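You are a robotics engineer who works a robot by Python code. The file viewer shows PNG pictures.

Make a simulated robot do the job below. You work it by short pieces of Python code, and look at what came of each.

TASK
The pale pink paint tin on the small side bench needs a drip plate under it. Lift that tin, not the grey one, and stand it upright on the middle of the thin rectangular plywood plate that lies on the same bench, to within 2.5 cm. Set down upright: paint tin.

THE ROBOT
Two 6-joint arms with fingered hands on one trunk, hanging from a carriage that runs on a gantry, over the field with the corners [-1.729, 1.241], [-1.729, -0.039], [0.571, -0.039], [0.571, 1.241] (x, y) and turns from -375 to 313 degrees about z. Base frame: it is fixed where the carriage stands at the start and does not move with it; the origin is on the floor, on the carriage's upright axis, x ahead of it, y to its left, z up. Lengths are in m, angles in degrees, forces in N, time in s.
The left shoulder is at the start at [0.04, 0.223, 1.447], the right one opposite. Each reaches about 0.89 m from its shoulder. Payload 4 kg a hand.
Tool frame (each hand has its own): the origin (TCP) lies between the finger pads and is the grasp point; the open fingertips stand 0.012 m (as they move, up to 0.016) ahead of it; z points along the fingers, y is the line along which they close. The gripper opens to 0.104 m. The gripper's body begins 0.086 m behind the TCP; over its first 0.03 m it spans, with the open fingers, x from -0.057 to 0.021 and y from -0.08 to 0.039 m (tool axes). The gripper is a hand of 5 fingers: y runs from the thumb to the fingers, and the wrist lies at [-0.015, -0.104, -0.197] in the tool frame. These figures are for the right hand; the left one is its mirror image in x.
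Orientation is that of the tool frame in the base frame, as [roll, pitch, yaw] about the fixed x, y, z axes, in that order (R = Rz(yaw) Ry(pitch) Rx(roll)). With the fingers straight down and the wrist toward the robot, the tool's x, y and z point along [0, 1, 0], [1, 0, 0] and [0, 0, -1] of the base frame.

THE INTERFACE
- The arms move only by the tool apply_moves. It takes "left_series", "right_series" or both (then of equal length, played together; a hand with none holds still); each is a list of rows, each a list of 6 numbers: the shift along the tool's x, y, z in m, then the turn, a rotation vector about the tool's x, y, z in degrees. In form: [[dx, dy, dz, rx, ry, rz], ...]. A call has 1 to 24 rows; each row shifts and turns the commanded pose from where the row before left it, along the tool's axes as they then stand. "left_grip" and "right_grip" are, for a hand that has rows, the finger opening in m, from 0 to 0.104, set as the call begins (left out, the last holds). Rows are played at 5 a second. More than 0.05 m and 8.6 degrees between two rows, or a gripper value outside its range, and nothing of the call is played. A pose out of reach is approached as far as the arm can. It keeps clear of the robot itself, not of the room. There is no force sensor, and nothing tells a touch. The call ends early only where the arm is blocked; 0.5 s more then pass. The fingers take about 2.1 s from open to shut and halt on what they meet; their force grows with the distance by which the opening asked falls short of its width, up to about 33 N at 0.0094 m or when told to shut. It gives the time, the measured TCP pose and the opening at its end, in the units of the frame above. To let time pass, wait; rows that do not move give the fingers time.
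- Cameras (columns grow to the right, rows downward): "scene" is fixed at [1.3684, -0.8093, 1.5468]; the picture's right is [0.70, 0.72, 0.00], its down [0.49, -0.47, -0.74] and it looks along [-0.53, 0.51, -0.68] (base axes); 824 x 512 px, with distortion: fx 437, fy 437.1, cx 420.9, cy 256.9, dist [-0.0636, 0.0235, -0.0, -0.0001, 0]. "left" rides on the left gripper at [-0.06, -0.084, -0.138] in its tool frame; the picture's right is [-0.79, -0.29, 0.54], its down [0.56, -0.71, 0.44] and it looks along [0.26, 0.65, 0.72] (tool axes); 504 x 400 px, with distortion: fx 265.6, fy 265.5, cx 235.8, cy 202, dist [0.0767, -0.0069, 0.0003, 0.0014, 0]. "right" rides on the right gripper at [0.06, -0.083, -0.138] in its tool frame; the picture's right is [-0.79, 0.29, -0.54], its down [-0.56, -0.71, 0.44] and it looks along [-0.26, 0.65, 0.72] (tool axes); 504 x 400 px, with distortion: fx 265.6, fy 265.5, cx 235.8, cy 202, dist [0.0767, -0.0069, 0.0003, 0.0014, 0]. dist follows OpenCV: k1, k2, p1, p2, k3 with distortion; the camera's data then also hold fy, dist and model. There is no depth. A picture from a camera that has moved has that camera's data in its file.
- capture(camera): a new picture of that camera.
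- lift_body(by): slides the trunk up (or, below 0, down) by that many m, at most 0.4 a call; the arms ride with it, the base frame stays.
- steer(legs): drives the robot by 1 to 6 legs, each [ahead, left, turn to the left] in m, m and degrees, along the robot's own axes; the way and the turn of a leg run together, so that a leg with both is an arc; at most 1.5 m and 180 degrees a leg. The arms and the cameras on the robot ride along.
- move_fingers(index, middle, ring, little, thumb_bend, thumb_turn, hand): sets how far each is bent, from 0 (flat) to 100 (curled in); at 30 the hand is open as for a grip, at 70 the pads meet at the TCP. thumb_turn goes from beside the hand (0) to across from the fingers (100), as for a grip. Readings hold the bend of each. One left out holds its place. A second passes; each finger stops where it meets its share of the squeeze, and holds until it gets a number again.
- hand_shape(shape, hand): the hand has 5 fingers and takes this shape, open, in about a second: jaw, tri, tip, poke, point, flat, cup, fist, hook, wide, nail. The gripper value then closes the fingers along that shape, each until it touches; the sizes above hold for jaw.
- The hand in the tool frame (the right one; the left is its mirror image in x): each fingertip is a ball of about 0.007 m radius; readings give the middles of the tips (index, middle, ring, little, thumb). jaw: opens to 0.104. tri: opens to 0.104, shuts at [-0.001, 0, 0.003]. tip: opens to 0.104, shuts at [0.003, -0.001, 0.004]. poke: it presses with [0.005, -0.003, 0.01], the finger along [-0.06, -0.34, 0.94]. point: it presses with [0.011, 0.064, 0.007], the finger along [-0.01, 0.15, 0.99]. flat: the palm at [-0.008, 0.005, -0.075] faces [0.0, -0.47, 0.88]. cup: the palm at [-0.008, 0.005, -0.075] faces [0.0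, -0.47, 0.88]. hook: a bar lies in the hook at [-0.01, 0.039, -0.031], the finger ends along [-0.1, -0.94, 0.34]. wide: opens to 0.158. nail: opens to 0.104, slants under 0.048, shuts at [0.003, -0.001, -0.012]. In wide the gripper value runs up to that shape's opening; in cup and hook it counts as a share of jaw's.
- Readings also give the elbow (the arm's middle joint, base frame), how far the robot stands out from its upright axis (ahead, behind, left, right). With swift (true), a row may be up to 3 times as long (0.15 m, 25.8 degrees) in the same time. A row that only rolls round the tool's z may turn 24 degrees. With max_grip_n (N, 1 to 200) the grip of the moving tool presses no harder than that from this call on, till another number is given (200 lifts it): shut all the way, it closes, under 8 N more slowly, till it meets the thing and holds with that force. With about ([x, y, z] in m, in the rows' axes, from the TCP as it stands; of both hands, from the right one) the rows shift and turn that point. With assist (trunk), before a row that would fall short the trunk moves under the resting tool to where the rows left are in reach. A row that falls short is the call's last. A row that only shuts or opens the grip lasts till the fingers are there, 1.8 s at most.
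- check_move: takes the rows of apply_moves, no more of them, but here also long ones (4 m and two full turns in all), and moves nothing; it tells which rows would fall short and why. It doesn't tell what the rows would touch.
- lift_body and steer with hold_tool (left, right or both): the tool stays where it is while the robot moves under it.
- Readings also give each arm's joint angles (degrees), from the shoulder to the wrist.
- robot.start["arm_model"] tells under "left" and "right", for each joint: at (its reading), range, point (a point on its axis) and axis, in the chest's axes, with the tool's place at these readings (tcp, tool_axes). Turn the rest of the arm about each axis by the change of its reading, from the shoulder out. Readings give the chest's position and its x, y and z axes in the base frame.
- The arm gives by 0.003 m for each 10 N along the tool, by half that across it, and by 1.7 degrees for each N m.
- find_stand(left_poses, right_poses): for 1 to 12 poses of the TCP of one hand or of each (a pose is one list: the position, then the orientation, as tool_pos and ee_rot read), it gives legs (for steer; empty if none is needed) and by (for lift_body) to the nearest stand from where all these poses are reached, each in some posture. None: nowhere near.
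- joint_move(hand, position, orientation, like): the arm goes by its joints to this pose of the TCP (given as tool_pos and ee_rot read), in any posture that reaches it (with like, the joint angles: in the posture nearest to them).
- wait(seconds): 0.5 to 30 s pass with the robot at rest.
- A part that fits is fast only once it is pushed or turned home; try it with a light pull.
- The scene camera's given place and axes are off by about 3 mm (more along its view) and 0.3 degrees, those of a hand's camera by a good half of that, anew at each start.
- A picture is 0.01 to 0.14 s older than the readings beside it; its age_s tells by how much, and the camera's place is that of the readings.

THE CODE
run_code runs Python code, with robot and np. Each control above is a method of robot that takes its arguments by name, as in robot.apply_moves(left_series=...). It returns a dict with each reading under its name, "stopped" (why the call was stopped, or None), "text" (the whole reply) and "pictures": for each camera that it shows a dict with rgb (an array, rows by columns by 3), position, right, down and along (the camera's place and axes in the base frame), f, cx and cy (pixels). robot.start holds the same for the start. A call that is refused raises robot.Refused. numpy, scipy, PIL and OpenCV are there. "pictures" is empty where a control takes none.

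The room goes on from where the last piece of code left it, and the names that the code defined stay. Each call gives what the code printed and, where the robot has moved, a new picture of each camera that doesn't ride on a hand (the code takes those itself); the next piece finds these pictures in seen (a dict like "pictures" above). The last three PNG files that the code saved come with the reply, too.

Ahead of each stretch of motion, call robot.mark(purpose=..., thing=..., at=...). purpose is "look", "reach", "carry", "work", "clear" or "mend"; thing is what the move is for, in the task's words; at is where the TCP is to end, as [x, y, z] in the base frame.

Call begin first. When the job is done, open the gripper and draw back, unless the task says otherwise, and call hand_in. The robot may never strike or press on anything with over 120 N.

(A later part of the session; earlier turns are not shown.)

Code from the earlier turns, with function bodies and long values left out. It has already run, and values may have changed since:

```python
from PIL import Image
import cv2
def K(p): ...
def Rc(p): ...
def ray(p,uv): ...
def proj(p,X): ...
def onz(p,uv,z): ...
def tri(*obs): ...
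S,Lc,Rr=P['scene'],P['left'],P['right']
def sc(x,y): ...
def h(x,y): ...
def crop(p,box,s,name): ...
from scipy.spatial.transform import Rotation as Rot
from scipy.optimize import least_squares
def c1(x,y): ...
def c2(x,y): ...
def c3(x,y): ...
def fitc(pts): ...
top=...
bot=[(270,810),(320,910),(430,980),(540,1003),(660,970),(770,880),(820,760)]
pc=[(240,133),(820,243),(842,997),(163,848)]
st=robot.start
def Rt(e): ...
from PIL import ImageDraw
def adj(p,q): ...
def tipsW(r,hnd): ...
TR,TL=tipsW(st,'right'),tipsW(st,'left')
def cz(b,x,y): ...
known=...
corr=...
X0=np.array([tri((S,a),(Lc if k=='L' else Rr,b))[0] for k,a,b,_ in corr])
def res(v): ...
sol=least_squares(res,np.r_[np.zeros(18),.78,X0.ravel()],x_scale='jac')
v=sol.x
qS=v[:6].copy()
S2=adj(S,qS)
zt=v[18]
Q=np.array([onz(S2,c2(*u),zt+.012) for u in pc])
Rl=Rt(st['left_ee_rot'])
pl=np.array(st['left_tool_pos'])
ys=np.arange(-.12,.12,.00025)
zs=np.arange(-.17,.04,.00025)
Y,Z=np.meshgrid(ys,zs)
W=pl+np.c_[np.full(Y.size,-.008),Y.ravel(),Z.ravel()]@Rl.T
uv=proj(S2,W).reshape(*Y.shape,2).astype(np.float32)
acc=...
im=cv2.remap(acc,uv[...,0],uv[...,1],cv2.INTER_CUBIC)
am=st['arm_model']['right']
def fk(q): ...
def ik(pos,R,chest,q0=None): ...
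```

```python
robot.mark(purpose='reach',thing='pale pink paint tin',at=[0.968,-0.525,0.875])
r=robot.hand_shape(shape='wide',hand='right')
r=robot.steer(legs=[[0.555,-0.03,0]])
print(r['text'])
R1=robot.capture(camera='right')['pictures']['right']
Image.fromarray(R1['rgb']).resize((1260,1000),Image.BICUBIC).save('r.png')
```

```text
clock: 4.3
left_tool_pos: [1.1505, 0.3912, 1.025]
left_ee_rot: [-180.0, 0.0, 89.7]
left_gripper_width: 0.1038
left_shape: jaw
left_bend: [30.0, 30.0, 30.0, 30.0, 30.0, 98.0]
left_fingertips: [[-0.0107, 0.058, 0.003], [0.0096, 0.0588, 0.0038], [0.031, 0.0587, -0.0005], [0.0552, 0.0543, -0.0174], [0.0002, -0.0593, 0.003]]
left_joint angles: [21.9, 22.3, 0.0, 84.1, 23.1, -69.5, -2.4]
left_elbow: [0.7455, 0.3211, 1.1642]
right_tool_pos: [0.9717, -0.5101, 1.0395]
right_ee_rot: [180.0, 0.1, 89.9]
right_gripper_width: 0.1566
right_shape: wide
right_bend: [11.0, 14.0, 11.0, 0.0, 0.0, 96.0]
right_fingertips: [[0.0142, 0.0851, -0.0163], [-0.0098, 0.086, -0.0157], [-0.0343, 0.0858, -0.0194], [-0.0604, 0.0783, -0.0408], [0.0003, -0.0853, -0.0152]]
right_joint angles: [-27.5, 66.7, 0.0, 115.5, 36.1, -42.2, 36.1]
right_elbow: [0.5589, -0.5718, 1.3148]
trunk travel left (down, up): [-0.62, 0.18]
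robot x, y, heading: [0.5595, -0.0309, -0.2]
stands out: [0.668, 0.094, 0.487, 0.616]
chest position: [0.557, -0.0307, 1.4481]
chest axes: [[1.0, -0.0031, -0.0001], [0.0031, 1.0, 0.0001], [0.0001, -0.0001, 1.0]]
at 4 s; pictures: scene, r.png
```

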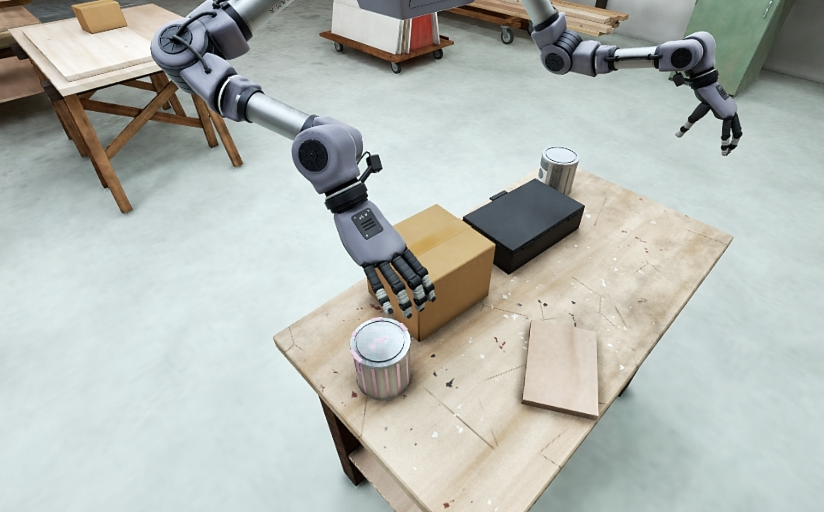

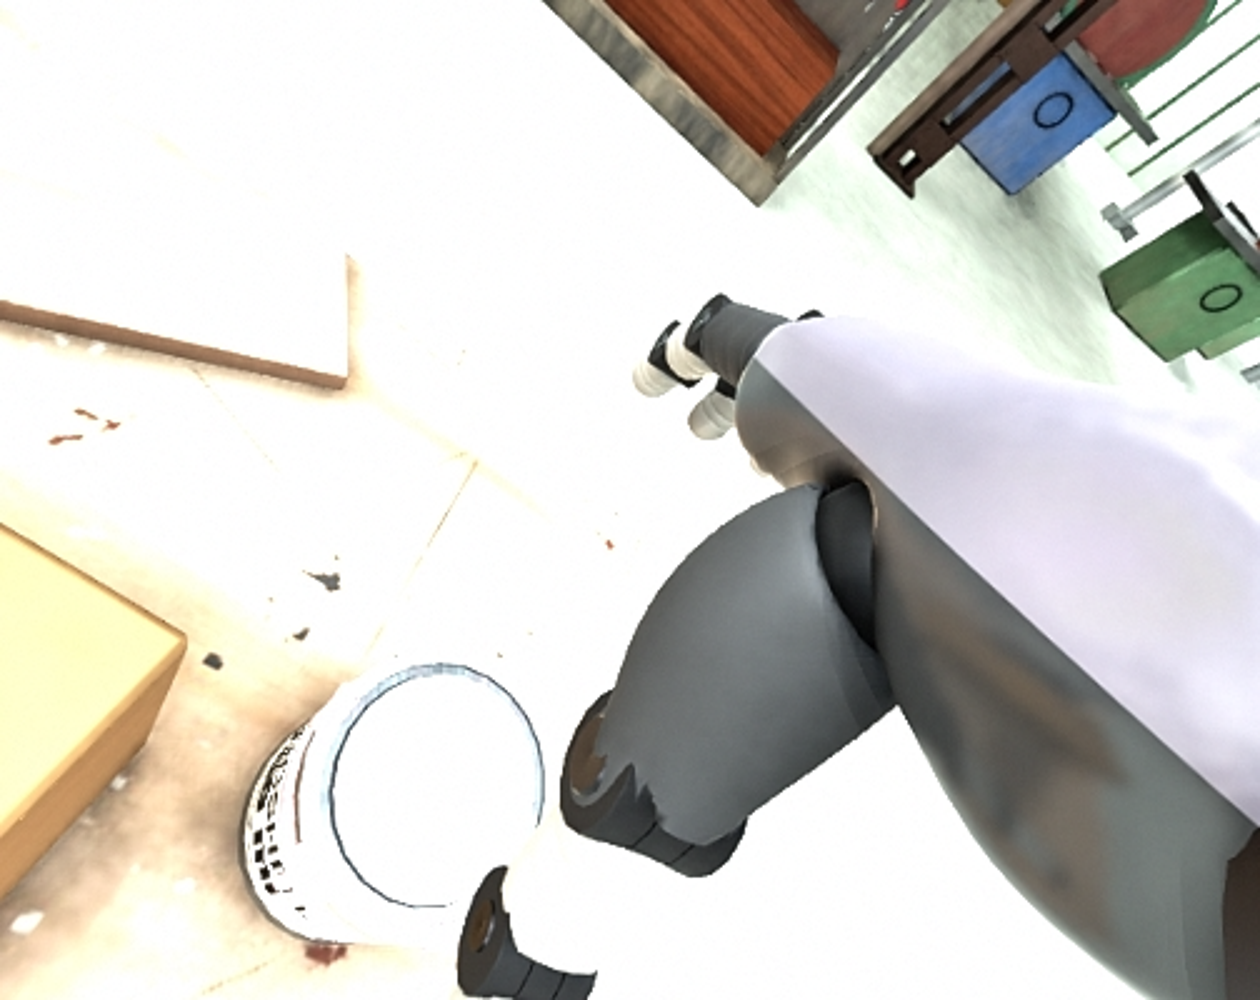

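```python
def g(x,y): return ((x+.5)/2.5-.5,(y+.5)/2.5-.5)
ring=[(440,670),(380,697),(340,755),(332,810),(350,868),(390,899),(430,907),(541,810),(543,770),(525,715),(485,680)]
ringS=[(247,392),(300,295),(400,230),(500,211),(620,228),(700,275),(742,440),(700,520),(600,595),(490,618),(380,595),(290,520)]
for z in [.893,.897,.901]:
    print(z,fitc([onz(R1,g(*u),z) for u in ring]),fitc([onz(S2,c1(*u),z) for u in ringS]))
print('plate corner',tri((S2,c2(163,848)),(R1,g(347,376))),tri((S2,c2(842,997)),(R1,g(347,254))),tri((S2,c2(147,887)),(R1,g(344,389))))
print('box corner',tri((S2,sc(478,512)),(R1,g(186,637))))
print('spots',tri((S2,sc(519,707)),(R1,g(212,661))),tri((S2,sc(570,791)),(R1,g(331,581))),tri((S2,c1(243,945)),(R1,g(325,952))))
def rows_to(r,hnd,way):
    p=np.array(r[hnd+'_tool_pos'],float);R=Rt(r[hnd+'_ee_rot']);out=[]
    for q,Rq in way:
        out.append([*(R.T@(np.array(q)-p)),*np.degrees(Rot.from_matrix(R.T@Rq).as_rotvec())]);p=np.array(q,float);R=Rq
    return [[float(x) for x in o] for o in out]
RD=Rt([180,0,90])
print(robot.check_move(right_series=rows_to(r,'right',[((.968,-.525,.875),RD),((.98,-.525,.93),RD),((1.1,-.45,.93),RD),((1.205,-.255,.93),RD),((1.205,-.255,.885),RD),((1.19,-.26,1.02),RD)]))['text'])
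```

```text
0.893 (array([ 0.9711, -0.5394,  0.0456]), np.float64(0.0013)) (array([ 0.9642, -0.5323,  0.0458]), np.float64(0.0016))
0.897 (array([ 0.9699, -0.5381,  0.045 ]), np.float64(0.0013)) (array([ 0.9667, -0.534 ,  0.0455]), np.float64(0.0016))
0.901 (array([ 0.9687, -0.5369,  0.0443]), np.float64(0.0012)) (array([ 0.9691, -0.5357,  0.0452]), np.float64(0.0016))
plate corner (array([ 1.1978, -0.3875,  0.7981]), [np.float64(0.0003), np.float64(0.0003)]) (array([ 1.3134, -0.3197,  0.7878]), [np.float64(0.0092), np.float64(0.0092)]) (array([ 1.1978, -0.3895,  0.7844]), [np.float64(0.0003), np.float64(0.0003)])
box corner (array([ 0.9586, -0.4272,  0.9425]), [np.float64(0.0009), np.float64(0.0009)])
spots (array([ 1.0023, -0.4304,  0.7807]), [np.float64(0.0001), np.float64(0.0001)]) (array([ 1.0724, -0.4549,  0.7822]), [np.float64(0.0013), np.float64(0.0013)]) (array([ 0.9159, -0.5779,  0.6947]), [np.float64(0.0032), np.float64(0.0032)])
every row is in reach
right fingertips at the last pose, as now bent (base frame): [[1.275, -0.246, 1.038], [1.276, -0.27, 1.037], [1.275, -0.294, 1.04], [1.268, -0.32, 1.061], [1.105, -0.26, 1.036]]
at 4 s; pictures: scene
```

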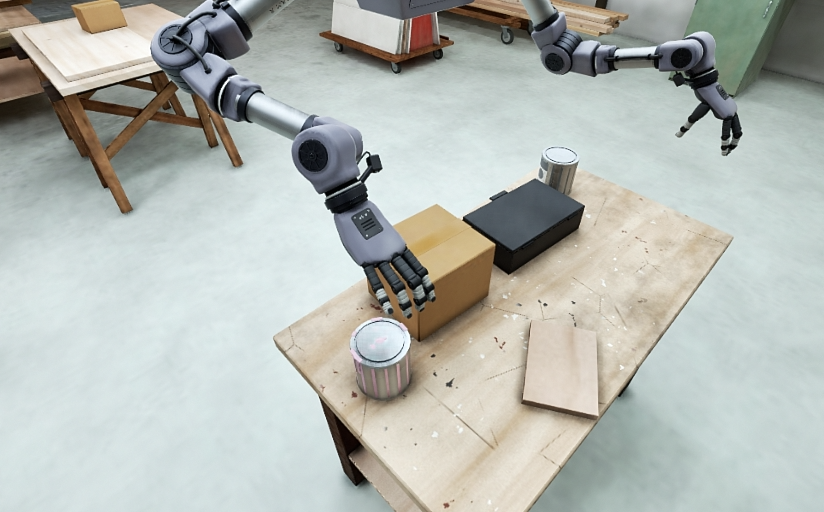

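```python
def smooth(n): 
    t=np.arange(1,n+1)/n; return 3*t**2-2*t**3
p0=np.array(r['right_tool_pos']);pg=np.array([.969,-.527,.875])
robot.mark(purpose='reach',thing='pale pink paint tin',at=pg.tolist())
way=[]
for s in smooth(7):
    sx=min(1,s/.7);way.append((np.r_[p0[:2]+(pg-p0)[:2]*sx,p0[2]+(pg[2]-p0[2])*s],RD))
r=robot.apply_moves(right_series=rows_to(r,'right',way))
print(r['stopped'],r['right_tool_pos'],r['right_ee_rot'],r['right_gripper_width'])
Sg=robot.capture(camera='scene')['pictures']['scene'];R2=robot.capture(camera='right')['pictures']['right']
crop(Sg,(310,250,470,410),6,'s.png');Image.fromarray(R2['rgb']).resize((1260,1000),Image.BICUBIC).save('r.png')
```

```text
None [0.9687, -0.5258, 0.8759] [180.0, 0.1, 89.9] 0.1567
at 6 s; pictures: scene, s.png, r.png
```

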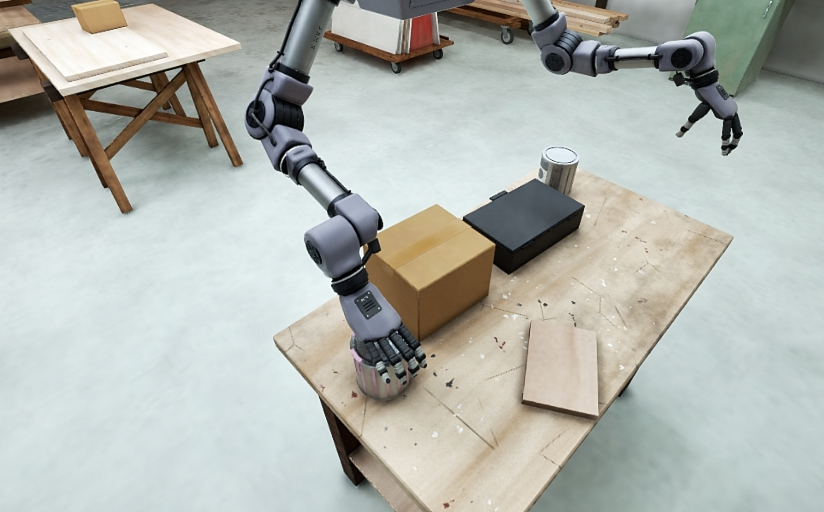

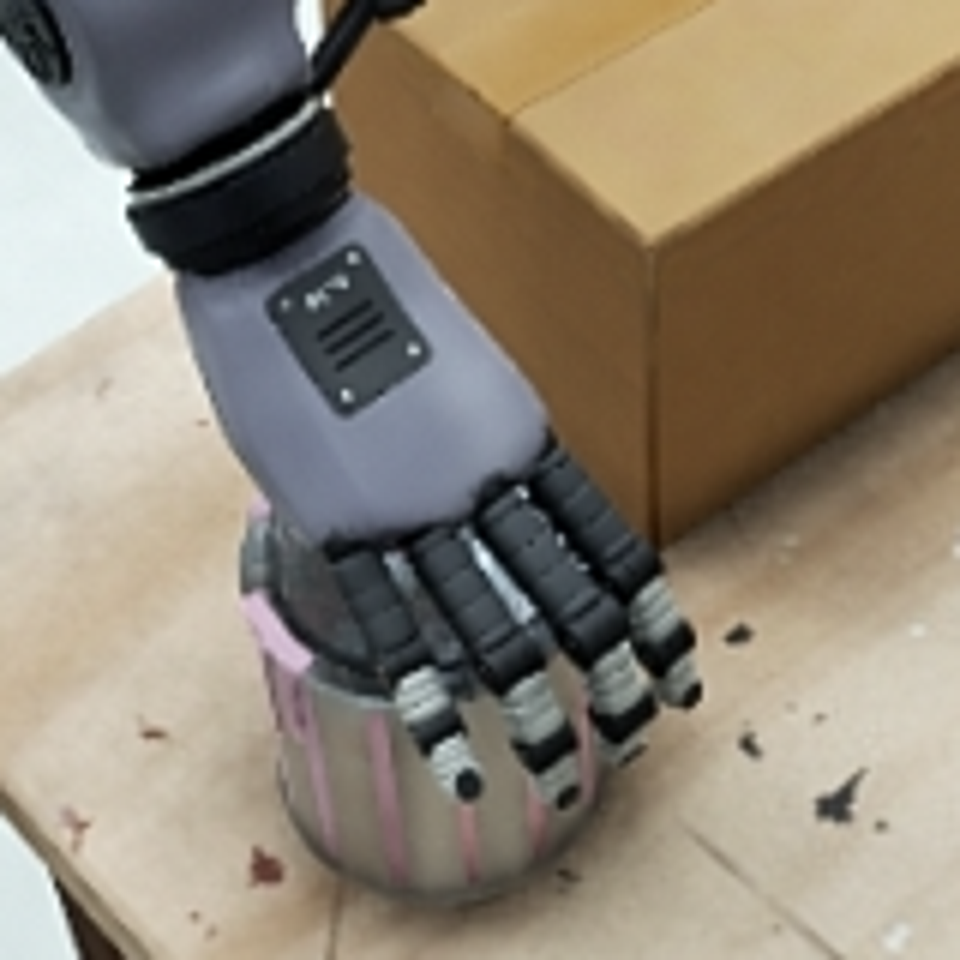

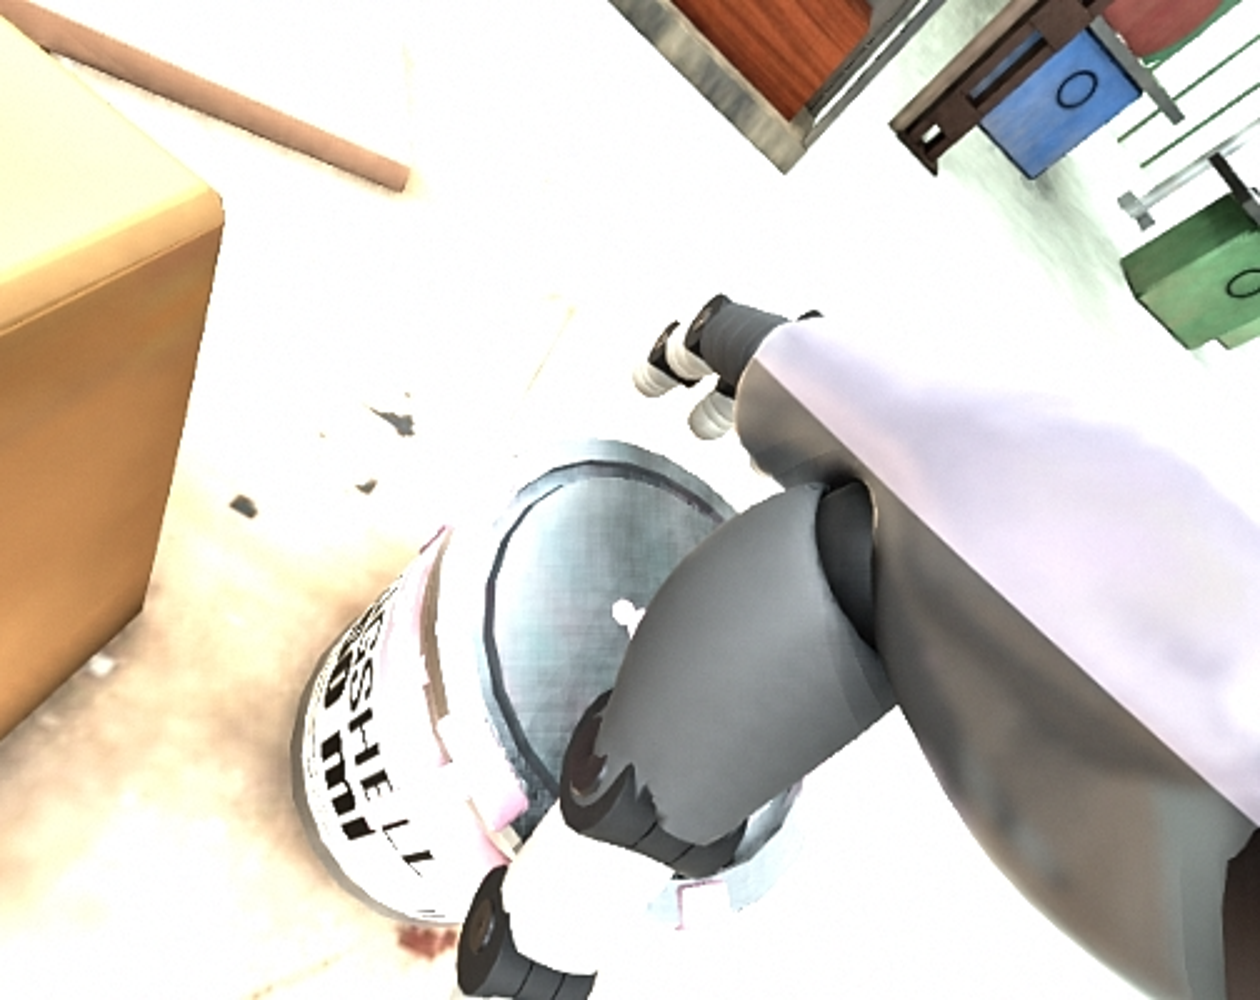

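```python
ring2=[(715,514),(660,481),(595,465),(550,482),(512,530),(491,585),(489,650),(503,720),(540,775),(745,845)]
for z in [.896,.9,.904]: print(z,fitc([onz(R2,g(*u),z) for u in ring2[:-1]]))
c,_=fitc([onz(R2,g(*u),.9) for u in ring2[:-1]])
if np.linalg.norm(c[:2]-[.969,-.536])<.007:
    r=robot.apply_moves(right_series=[[0,0,0,0,0,0]],right_grip=0.0)
    print(r['text'])
    Sg=robot.capture(camera='scene')['pictures']['scene'];R3=robot.capture(camera='right')['pictures']['right']
    crop(Sg,(310,250,470,410),6,'s.png');Image.fromarray(R3['rgb']).resize((1260,1000),Image.BICUBIC).save('r.png')
```

```text
0.896 (array([ 0.9711, -0.5386,  0.0467]), np.float64(0.0011))
0.9 (array([ 0.9682, -0.5362,  0.0451]), np.float64(0.001))
0.904 (array([ 0.9654, -0.5337,  0.0436]), np.float64(0.001))
clock: 8.2
left_tool_pos: [1.1517, 0.3926, 1.0257]
left_ee_rot: [-180.0, 0.0, 89.7]
left_gripper_width: 0.1038
left_shape: jaw
left_bend: [30.0, 30.0, 30.0, 30.0, 30.0, 98.0]
left_fingertips: [[-0.0107, 0.058, 0.003], [0.0096, 0.0588, 0.0038], [0.031, 0.0587, -0.0005], [0.0552, 0.0543, -0.0174], [0.0002, -0.0593, 0.003]]
left_joint angles: [21.9, 22.3, 0.0, 84.1, 23.1, -69.4, -2.4]
left_elbow: [0.7469, 0.3247, 1.1632]
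right_tool_pos: [0.9727, -0.5254, 0.8779]
right_ee_rot: [179.8, -0.1, 89.8]
right_gripper_width: 0.1259
right_shape: wide
right_bend: [25.0, 32.0, 32.0, 37.0, 0.0, 96.0]
right_fingertips: [[0.0115, 0.0646, 0.0015], [-0.0095, 0.0571, 0.0037], [-0.0305, 0.0564, -0.0006], [-0.0537, 0.0482, -0.0154], [0.0, -0.0829, -0.0141]]
right_joint angles: [-11.0, 35.4, 0.0, 88.1, 36.8, -40.2, -1.8]
right_elbow: [0.5757, -0.4512, 1.1658]
right joints allow a turn about the tool's z of: [180.0, -100.0]
trunk travel left (down, up): [-0.62, 0.18]
robot x, y, heading: [0.56, -0.0309, -0.2]
stands out: [0.669, 0.094, 0.487, 0.555]
chest position: [0.558, -0.0302, 1.4476]
chest axes: [[1.0, -0.003, 0.0006], [0.003, 1.0, 0.0], [-0.0006, 0.0, 1.0]]
at 8 s; pictures: scene, s.png, r.png
```

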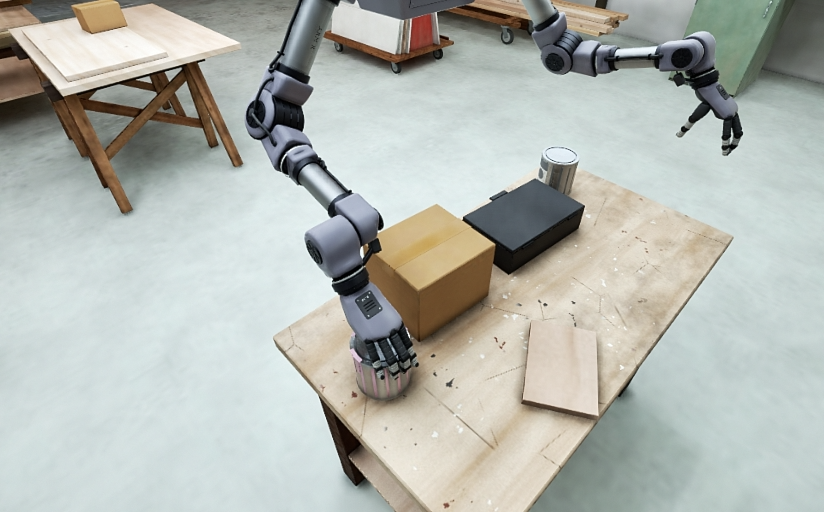

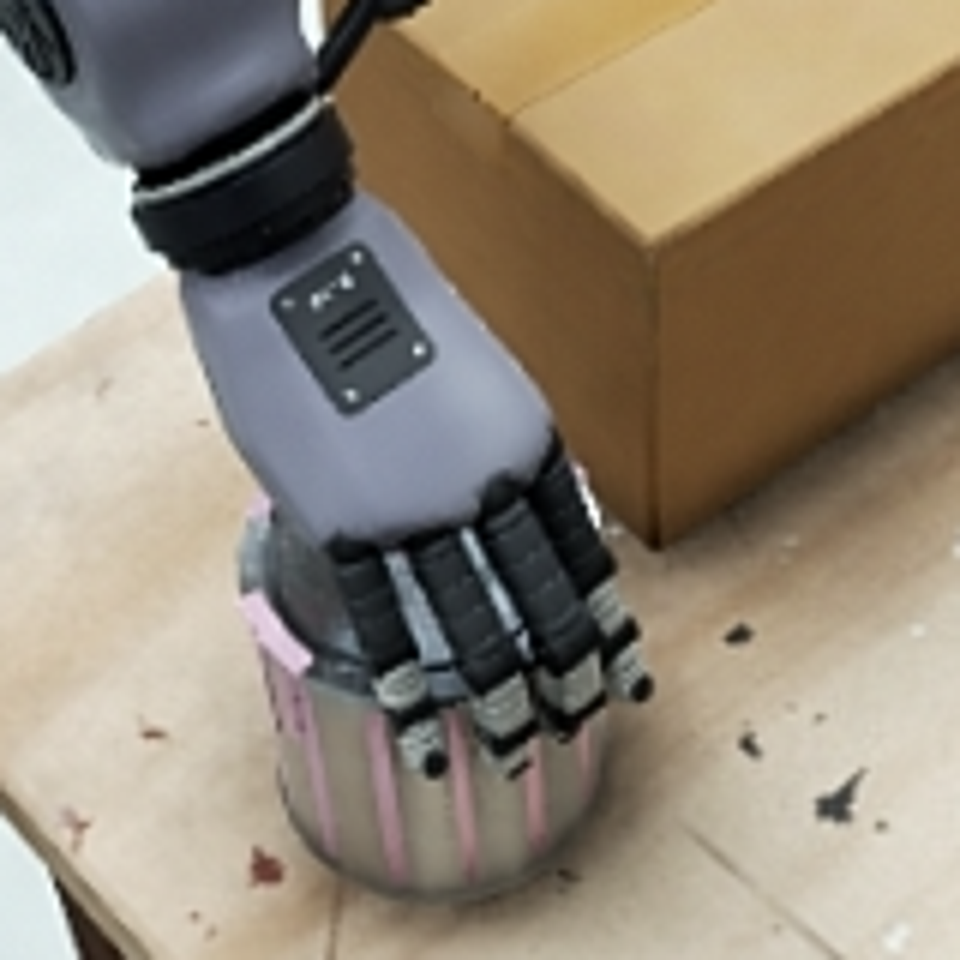

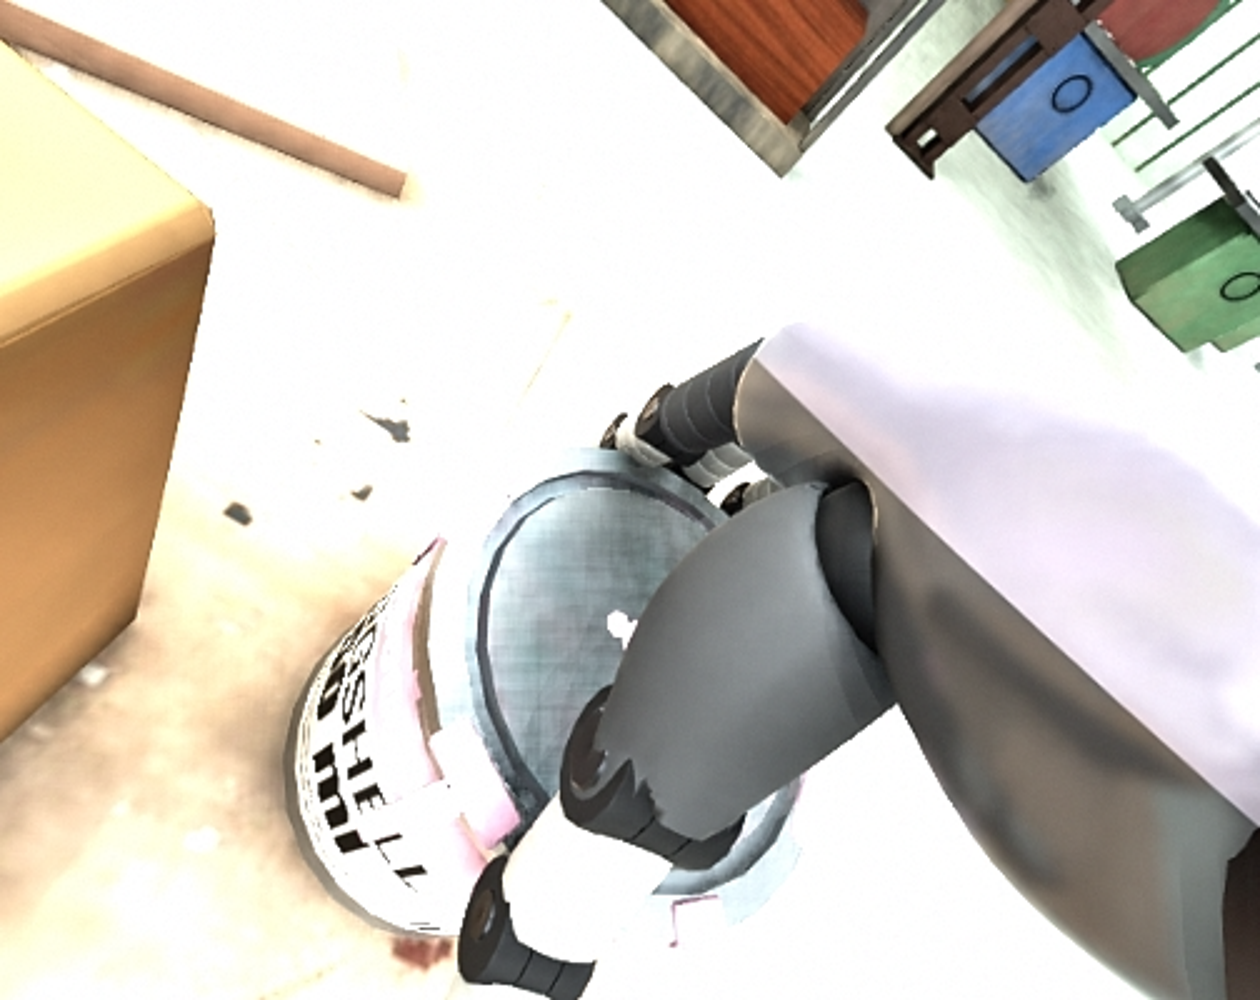

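```python
def toTool(r,X): return (np.array(X)-r['right_tool_pos'])@Rt(r['right_ee_rot'])
def onToolX(r,p,uv,x):
    o,d=ray(p,uv);o=toTool(r,o);d=d@Rt(r['right_ee_rot']);return (o+d*(x-o[0])/d[0]).round(4)
ring3=[(708,524),(655,492),(590,478),(540,495),(503,540),(484,595),(483,660),(497,730),(530,790),(690,885),(750,855)]
for z in [.898,.9,.902]:
    c,e=fitc([onz(R3,g(*u),z) for u in ring3]);print(z,c,e,toTool(r,[c[0],c[1],z]).round(4))
for n,u,x in [('thumb IP',(483,925),.009),('thumb MCP',(585,765),.012),('idx PIP',(652,412),.019),('idx DIP',(612,436),.018)]:
    print(n,onToolX(r,R3,g(*u),x))
im=Image.fromarray(R3['rgb']).resize((1260,1000),Image.BICUBIC);d=ImageDraw.Draw(im)
c,e=fitc([onz(R3,g(*u),.9) for u in ring3]);a=np.linspace(0,2*np.pi,90)
for rad,z,col in [(.0546,.9,'red'),(.0546,.782,'blue')]:
    for u in proj(R3,np.c_[c[0]+rad*np.cos(a),c[1]+rad*np.sin(a),np.full(90,z)]):
        x,y=(u+.5)*2.5;d.ellipse((x-2,y-2,x+2,y+2),fill=col)
for u in proj(R3,tipsW(r,'right')):
    x,y=(u+.5)*2.5;print(x,y);d.ellipse((x-5,y-5,x+5,y+5),fill='green')
im.save('r.png')
```

```text
0.898 [ 0.9701 -0.5387  0.0461] 0.0006 [-0.0133 -0.0025 -0.0201]
0.9 [ 0.9687 -0.5375  0.0453] 0.0006 [-0.0121 -0.0039 -0.0221]
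0.902 [ 0.9673 -0.5362  0.0445] 0.0005 [-0.0108 -0.0053 -0.0241]
thumb IP [ 0.009  -0.0668 -0.026 ]
thumb MCP [ 0.012  -0.0469 -0.0489]
idx PIP [ 0.019   0.0391 -0.0423]
idx DIP [ 0.018   0.0496 -0.0191]
604.1838189268593 451.7094204145444
645.3855296951639 508.59890807963785
703.2075566605065 540.813870663821
788.0981067071414 583.0660553611984
455.5186169422885 1074.158575157599
at 8 s; pictures: r.png
```

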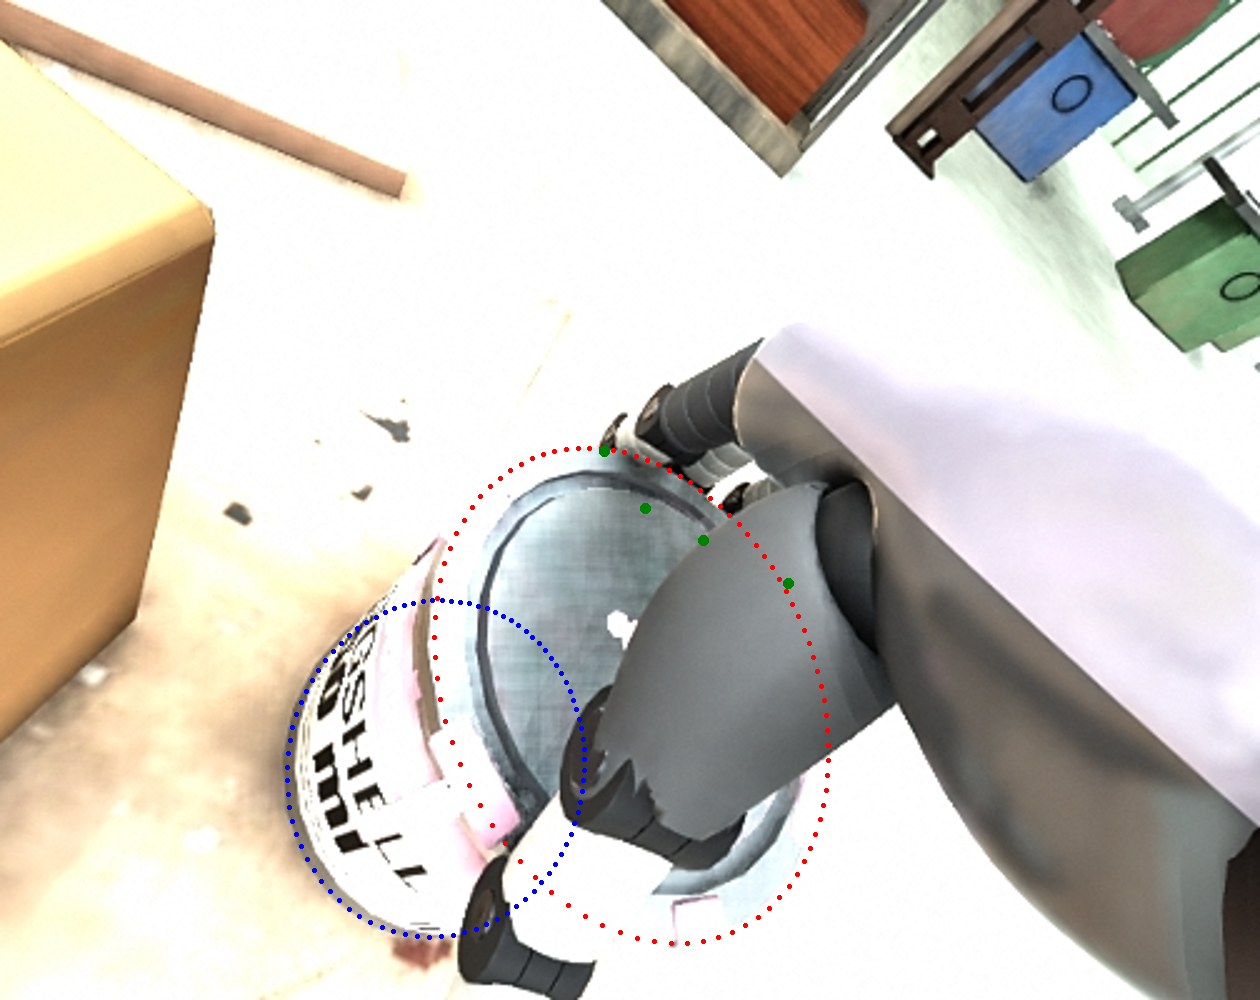

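```python
def profile(p,rr,hnd,x,name,img=None):
    Rl=Rt(rr[hnd+'_ee_rot']);pl=np.array(rr[hnd+'_tool_pos'])
    ys=np.arange(-.1,.1,.0002);zs=np.arange(-.12,.03,.0002)
    Y,Z=np.meshgrid(ys,zs);W=pl+np.c_[np.full(Y.size,x),Y.ravel(),Z.ravel()]@Rl.T
    uv=proj(p,W).reshape(*Y.shape,2).astype(np.float32)
    im=cv2.remap(p['rgb'] if img is None else img,uv[...,0],uv[...,1],cv2.INTER_CUBIC)
    im=(255*(im/255.)**.6).astype(np.uint8)
    for y in np.arange(-.1,.11,.02): cv2.line(im,(int(round((y+.1)/.0002)),0),(int(round((y+.1)/.0002)),2000),(255,0,0),1)
    for z in np.arange(-.12,.04,.02): cv2.line(im,(0,int(round((z+.12)/.0002))),(2000,int(round((z+.12)/.0002))),(0,0,255),1)
    Image.fromarray(im).save(name)
acc=np.mean([robot.capture(camera='scene')['pictures']['scene']['rgb'].astype(float) for i in range(4)],0).astype(np.uint8)
profile(S2,r,'left',0.0,'p1.png',acc)
L2=robot.capture(camera='left')['pictures']['left']
Image.fromarray(L2['rgb']).resize((1260,1000),Image.BICUBIC).save('l.png')
Image.fromarray((255*(acc/255.)**.6).astype(np.uint8)).crop((340,315,430,395)).resize((1080,960),Image.BICUBIC).save('s.png')
```

```text
at 8 s; pictures: p1.png, l.png, s.png
```

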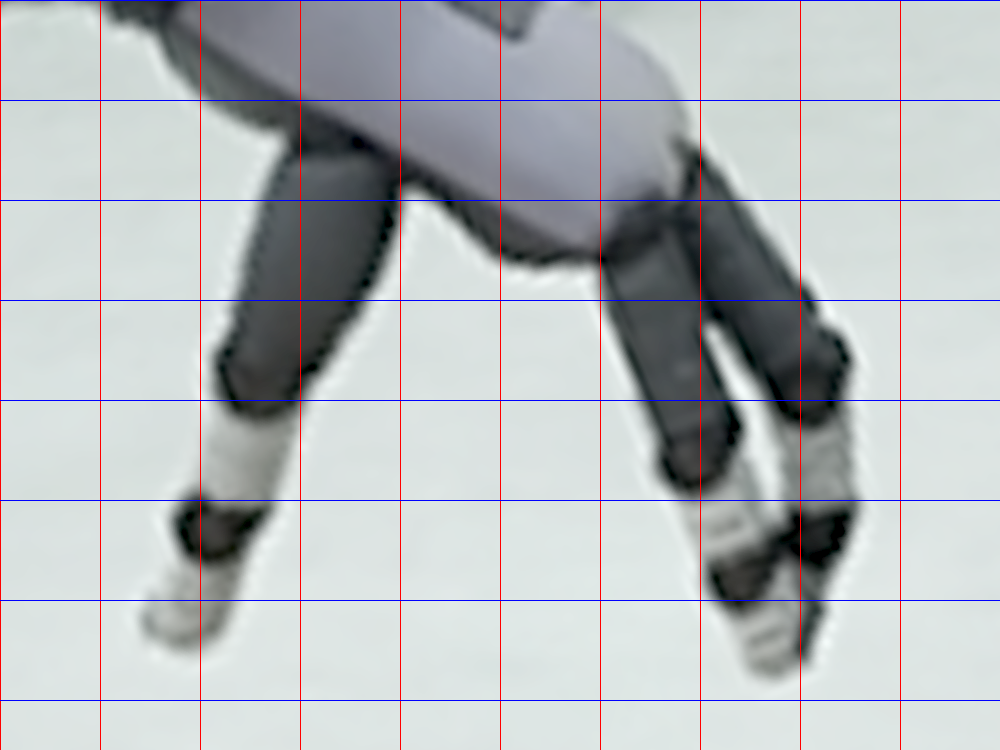

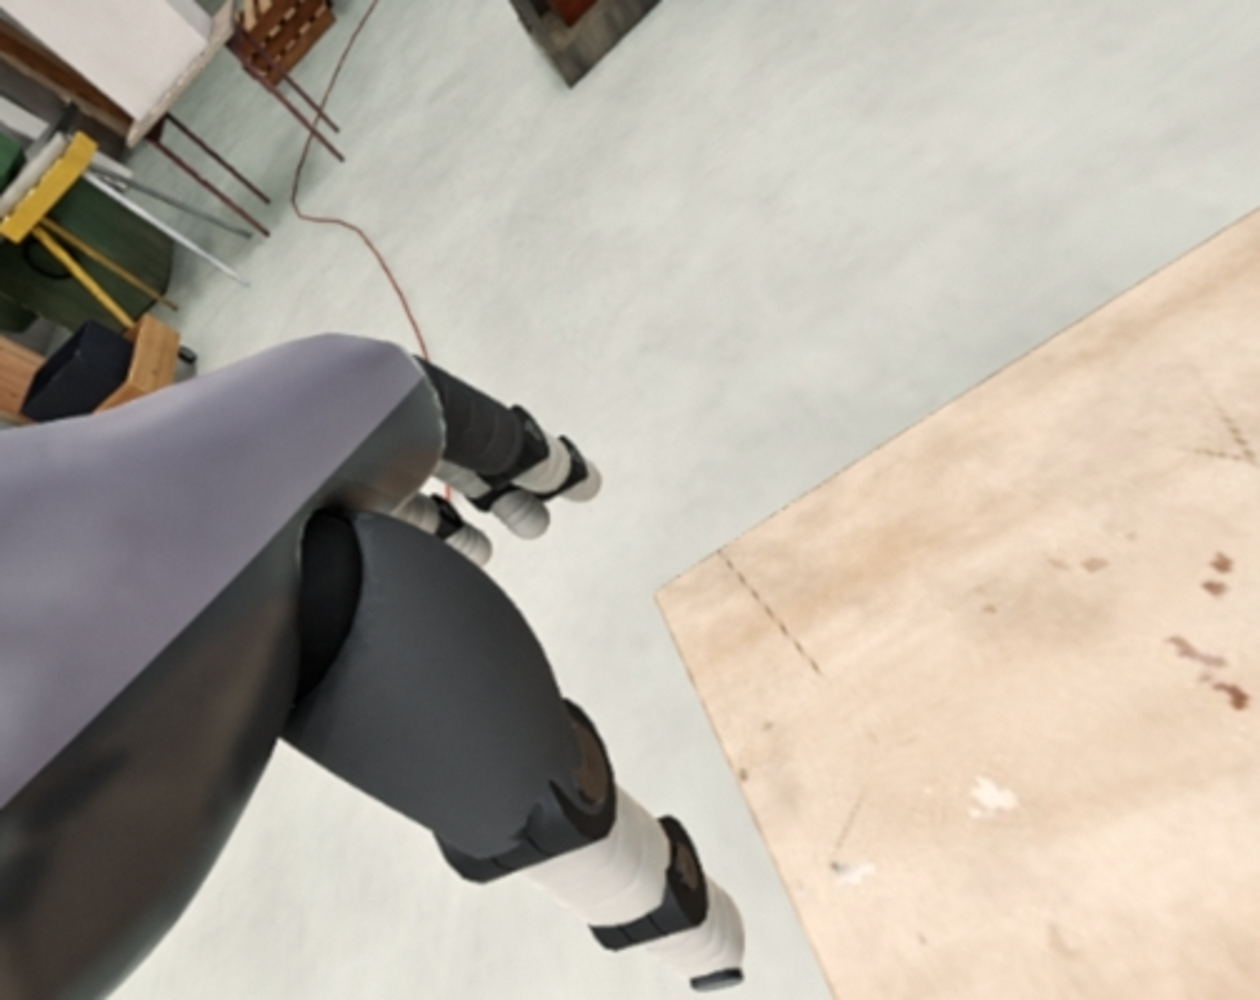

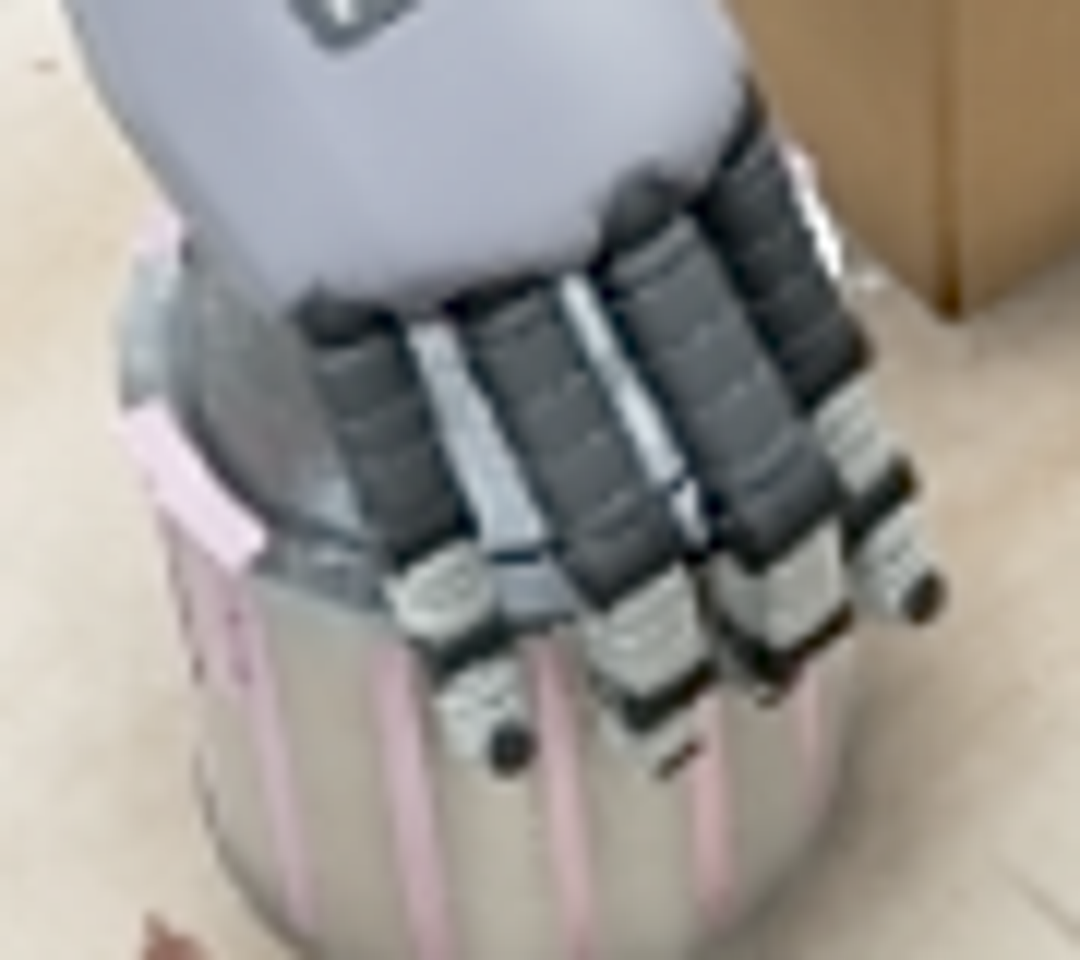

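```python
robot.mark(purpose='mend',thing='pale pink paint tin',at=[0.959,-0.528,0.878])
r=robot.apply_moves(right_series=[[0,0,0,0,0,0],[-.001,-.005,-.001,-1.5,0,0],[-.001,-.005,-.001,-1.5,0,0]],right_grip=0.15)
print(r['stopped'],r['right_tool_pos'],r['right_ee_rot'],r['right_gripper_width'],r['right_fingertips'])
robot.mark(purpose='reach',thing='pale pink paint tin',at=[0.959,-0.528,0.878])
r=robot.apply_moves(right_series=[[0,0,0,0,0,0]],right_grip=0.0)
print(r['stopped'],r['right_tool_pos'],r['right_ee_rot'],r['right_gripper_width'],r['right_bend'],r['right_fingertips'])
Sg=robot.capture(camera='scene')['pictures']['scene'];R4=robot.capture(camera='right')['pictures']['right']
crop(Sg,(310,250,470,410),6,'s.png');Image.fromarray(R4['rgb']).resize((1260,1000),Image.BICUBIC).save('r.png')
```

```text
None [0.9589, -0.5286, 0.8784] [177.1, -0.2, 89.9] 0.1506 [[0.0136, 0.0805, -0.0136], [-0.0102, 0.0817, -0.0121], [-0.034, 0.0827, -0.0159], [-0.059, 0.0754, -0.0356], [-0.0001, -0.0843, -0.014]]
None [0.959, -0.5275, 0.8786] [176.9, -0.4, 89.8] 0.1205 [28.0, 25.0, 27.0, 26.0, 33.0, 98.0] [[0.012, 0.0656, -0.0036], [-0.0097, 0.0681, -0.0024], [-0.0312, 0.0647, -0.0025], [-0.0543, 0.0577, -0.02], [-0.0002, -0.0506, 0.003]]
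at 13 s; pictures: scene, s.png, r.png
```

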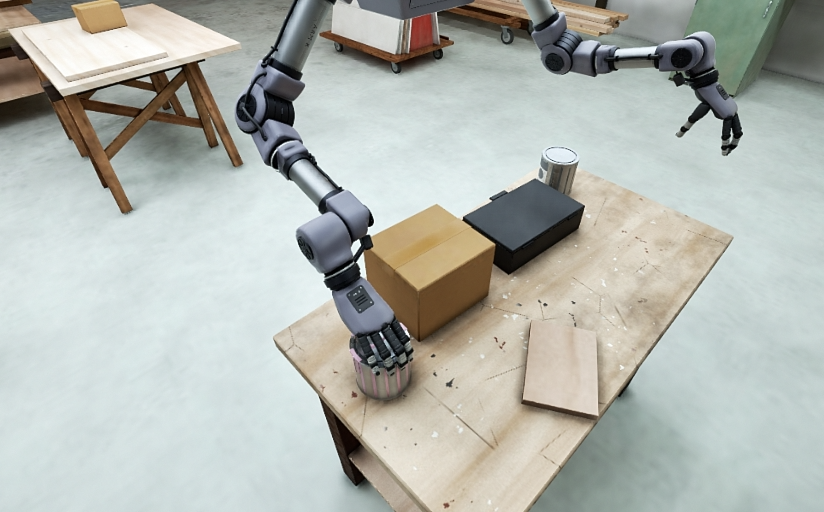

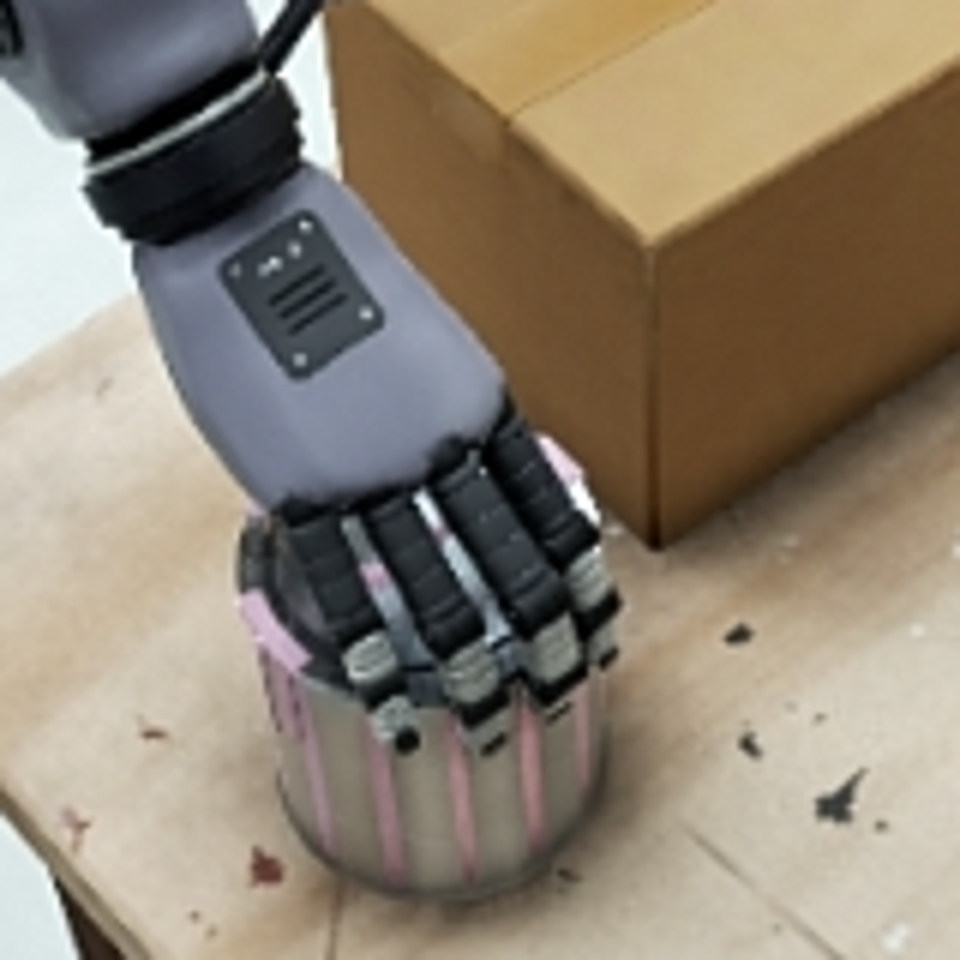

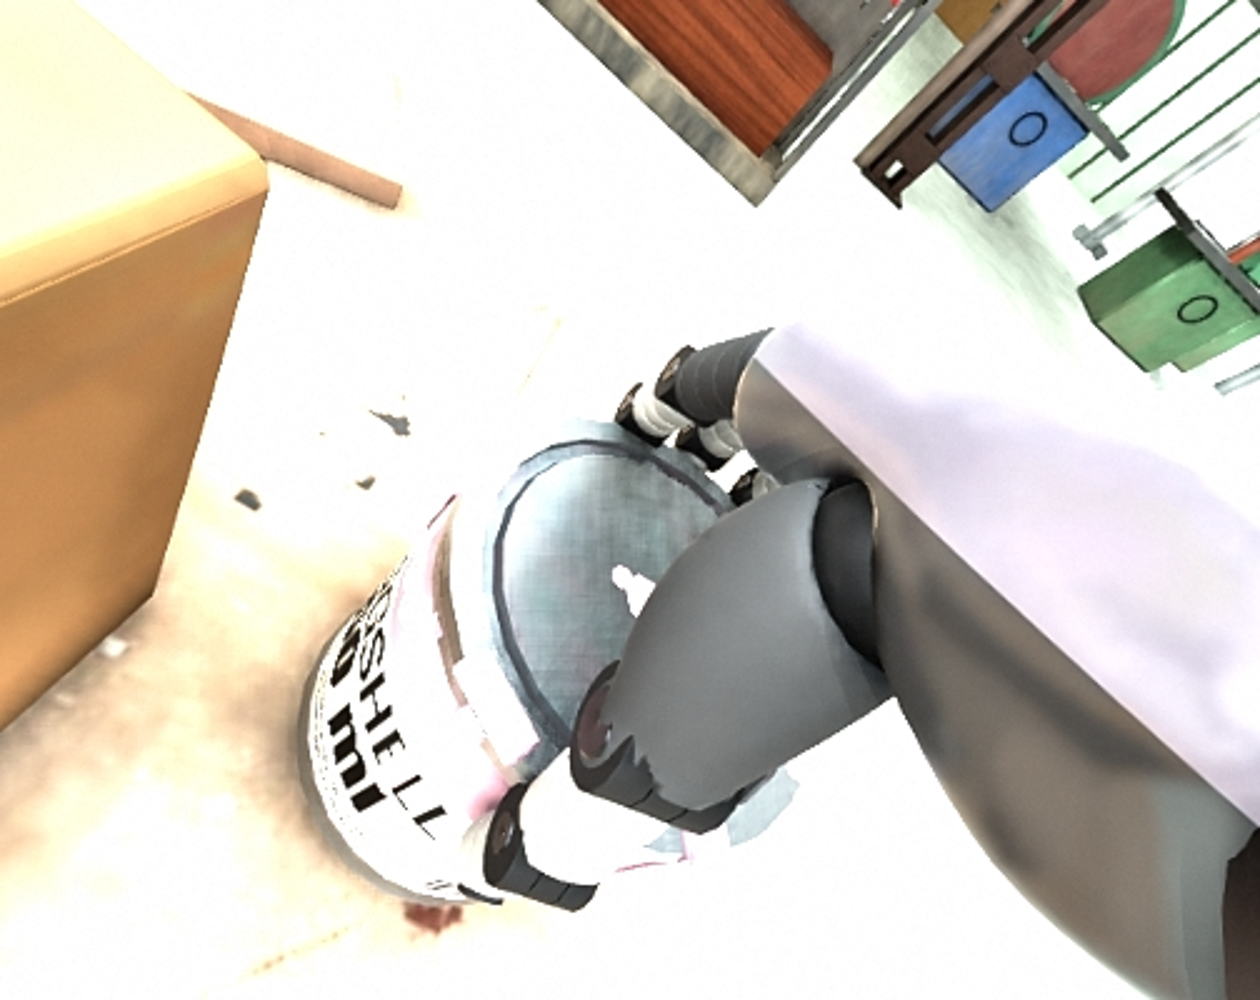

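```python
rg=r;Rg=Rt(r['right_ee_rot']);pgr=np.array(r['right_tool_pos'])
robot.mark(purpose='carry',thing='pale pink paint tin',at=[1.195,-0.255,0.891])
way=[(pgr+[0.006*s*s,0,0.05*s],Rg) for s in smooth(5)]
r=robot.apply_moves(right_series=rows_to(r,'right',way))
print(r['stopped'],r['right_tool_pos'],r['right_ee_rot'],r['right_gripper_width'],r['right_bend'],r['right_fingertips'])
S5=robot.capture(camera='scene')['pictures']['scene'];R5=robot.capture(camera='right')['pictures']['right']
crop(S5,(310,250,470,410),6,'s.png');Image.fromarray(R5['rgb']).resize((1260,1000),Image.BICUBIC).save('r.png')
```

```text
None [0.966, -0.5278, 0.9273] [177.0, -0.3, 89.8] 0.1159 [29.0, 25.0, 27.0, 28.0, 34.0, 98.0] [[0.0121, 0.0639, -0.0024], [-0.0096, 0.0679, -0.0014], [-0.0322, 0.0642, -0.003], [-0.0548, 0.0562, -0.0188], [-0.0004, -0.0512, 0.0036]]
at 15 s; pictures: scene, s.png, r.png
```

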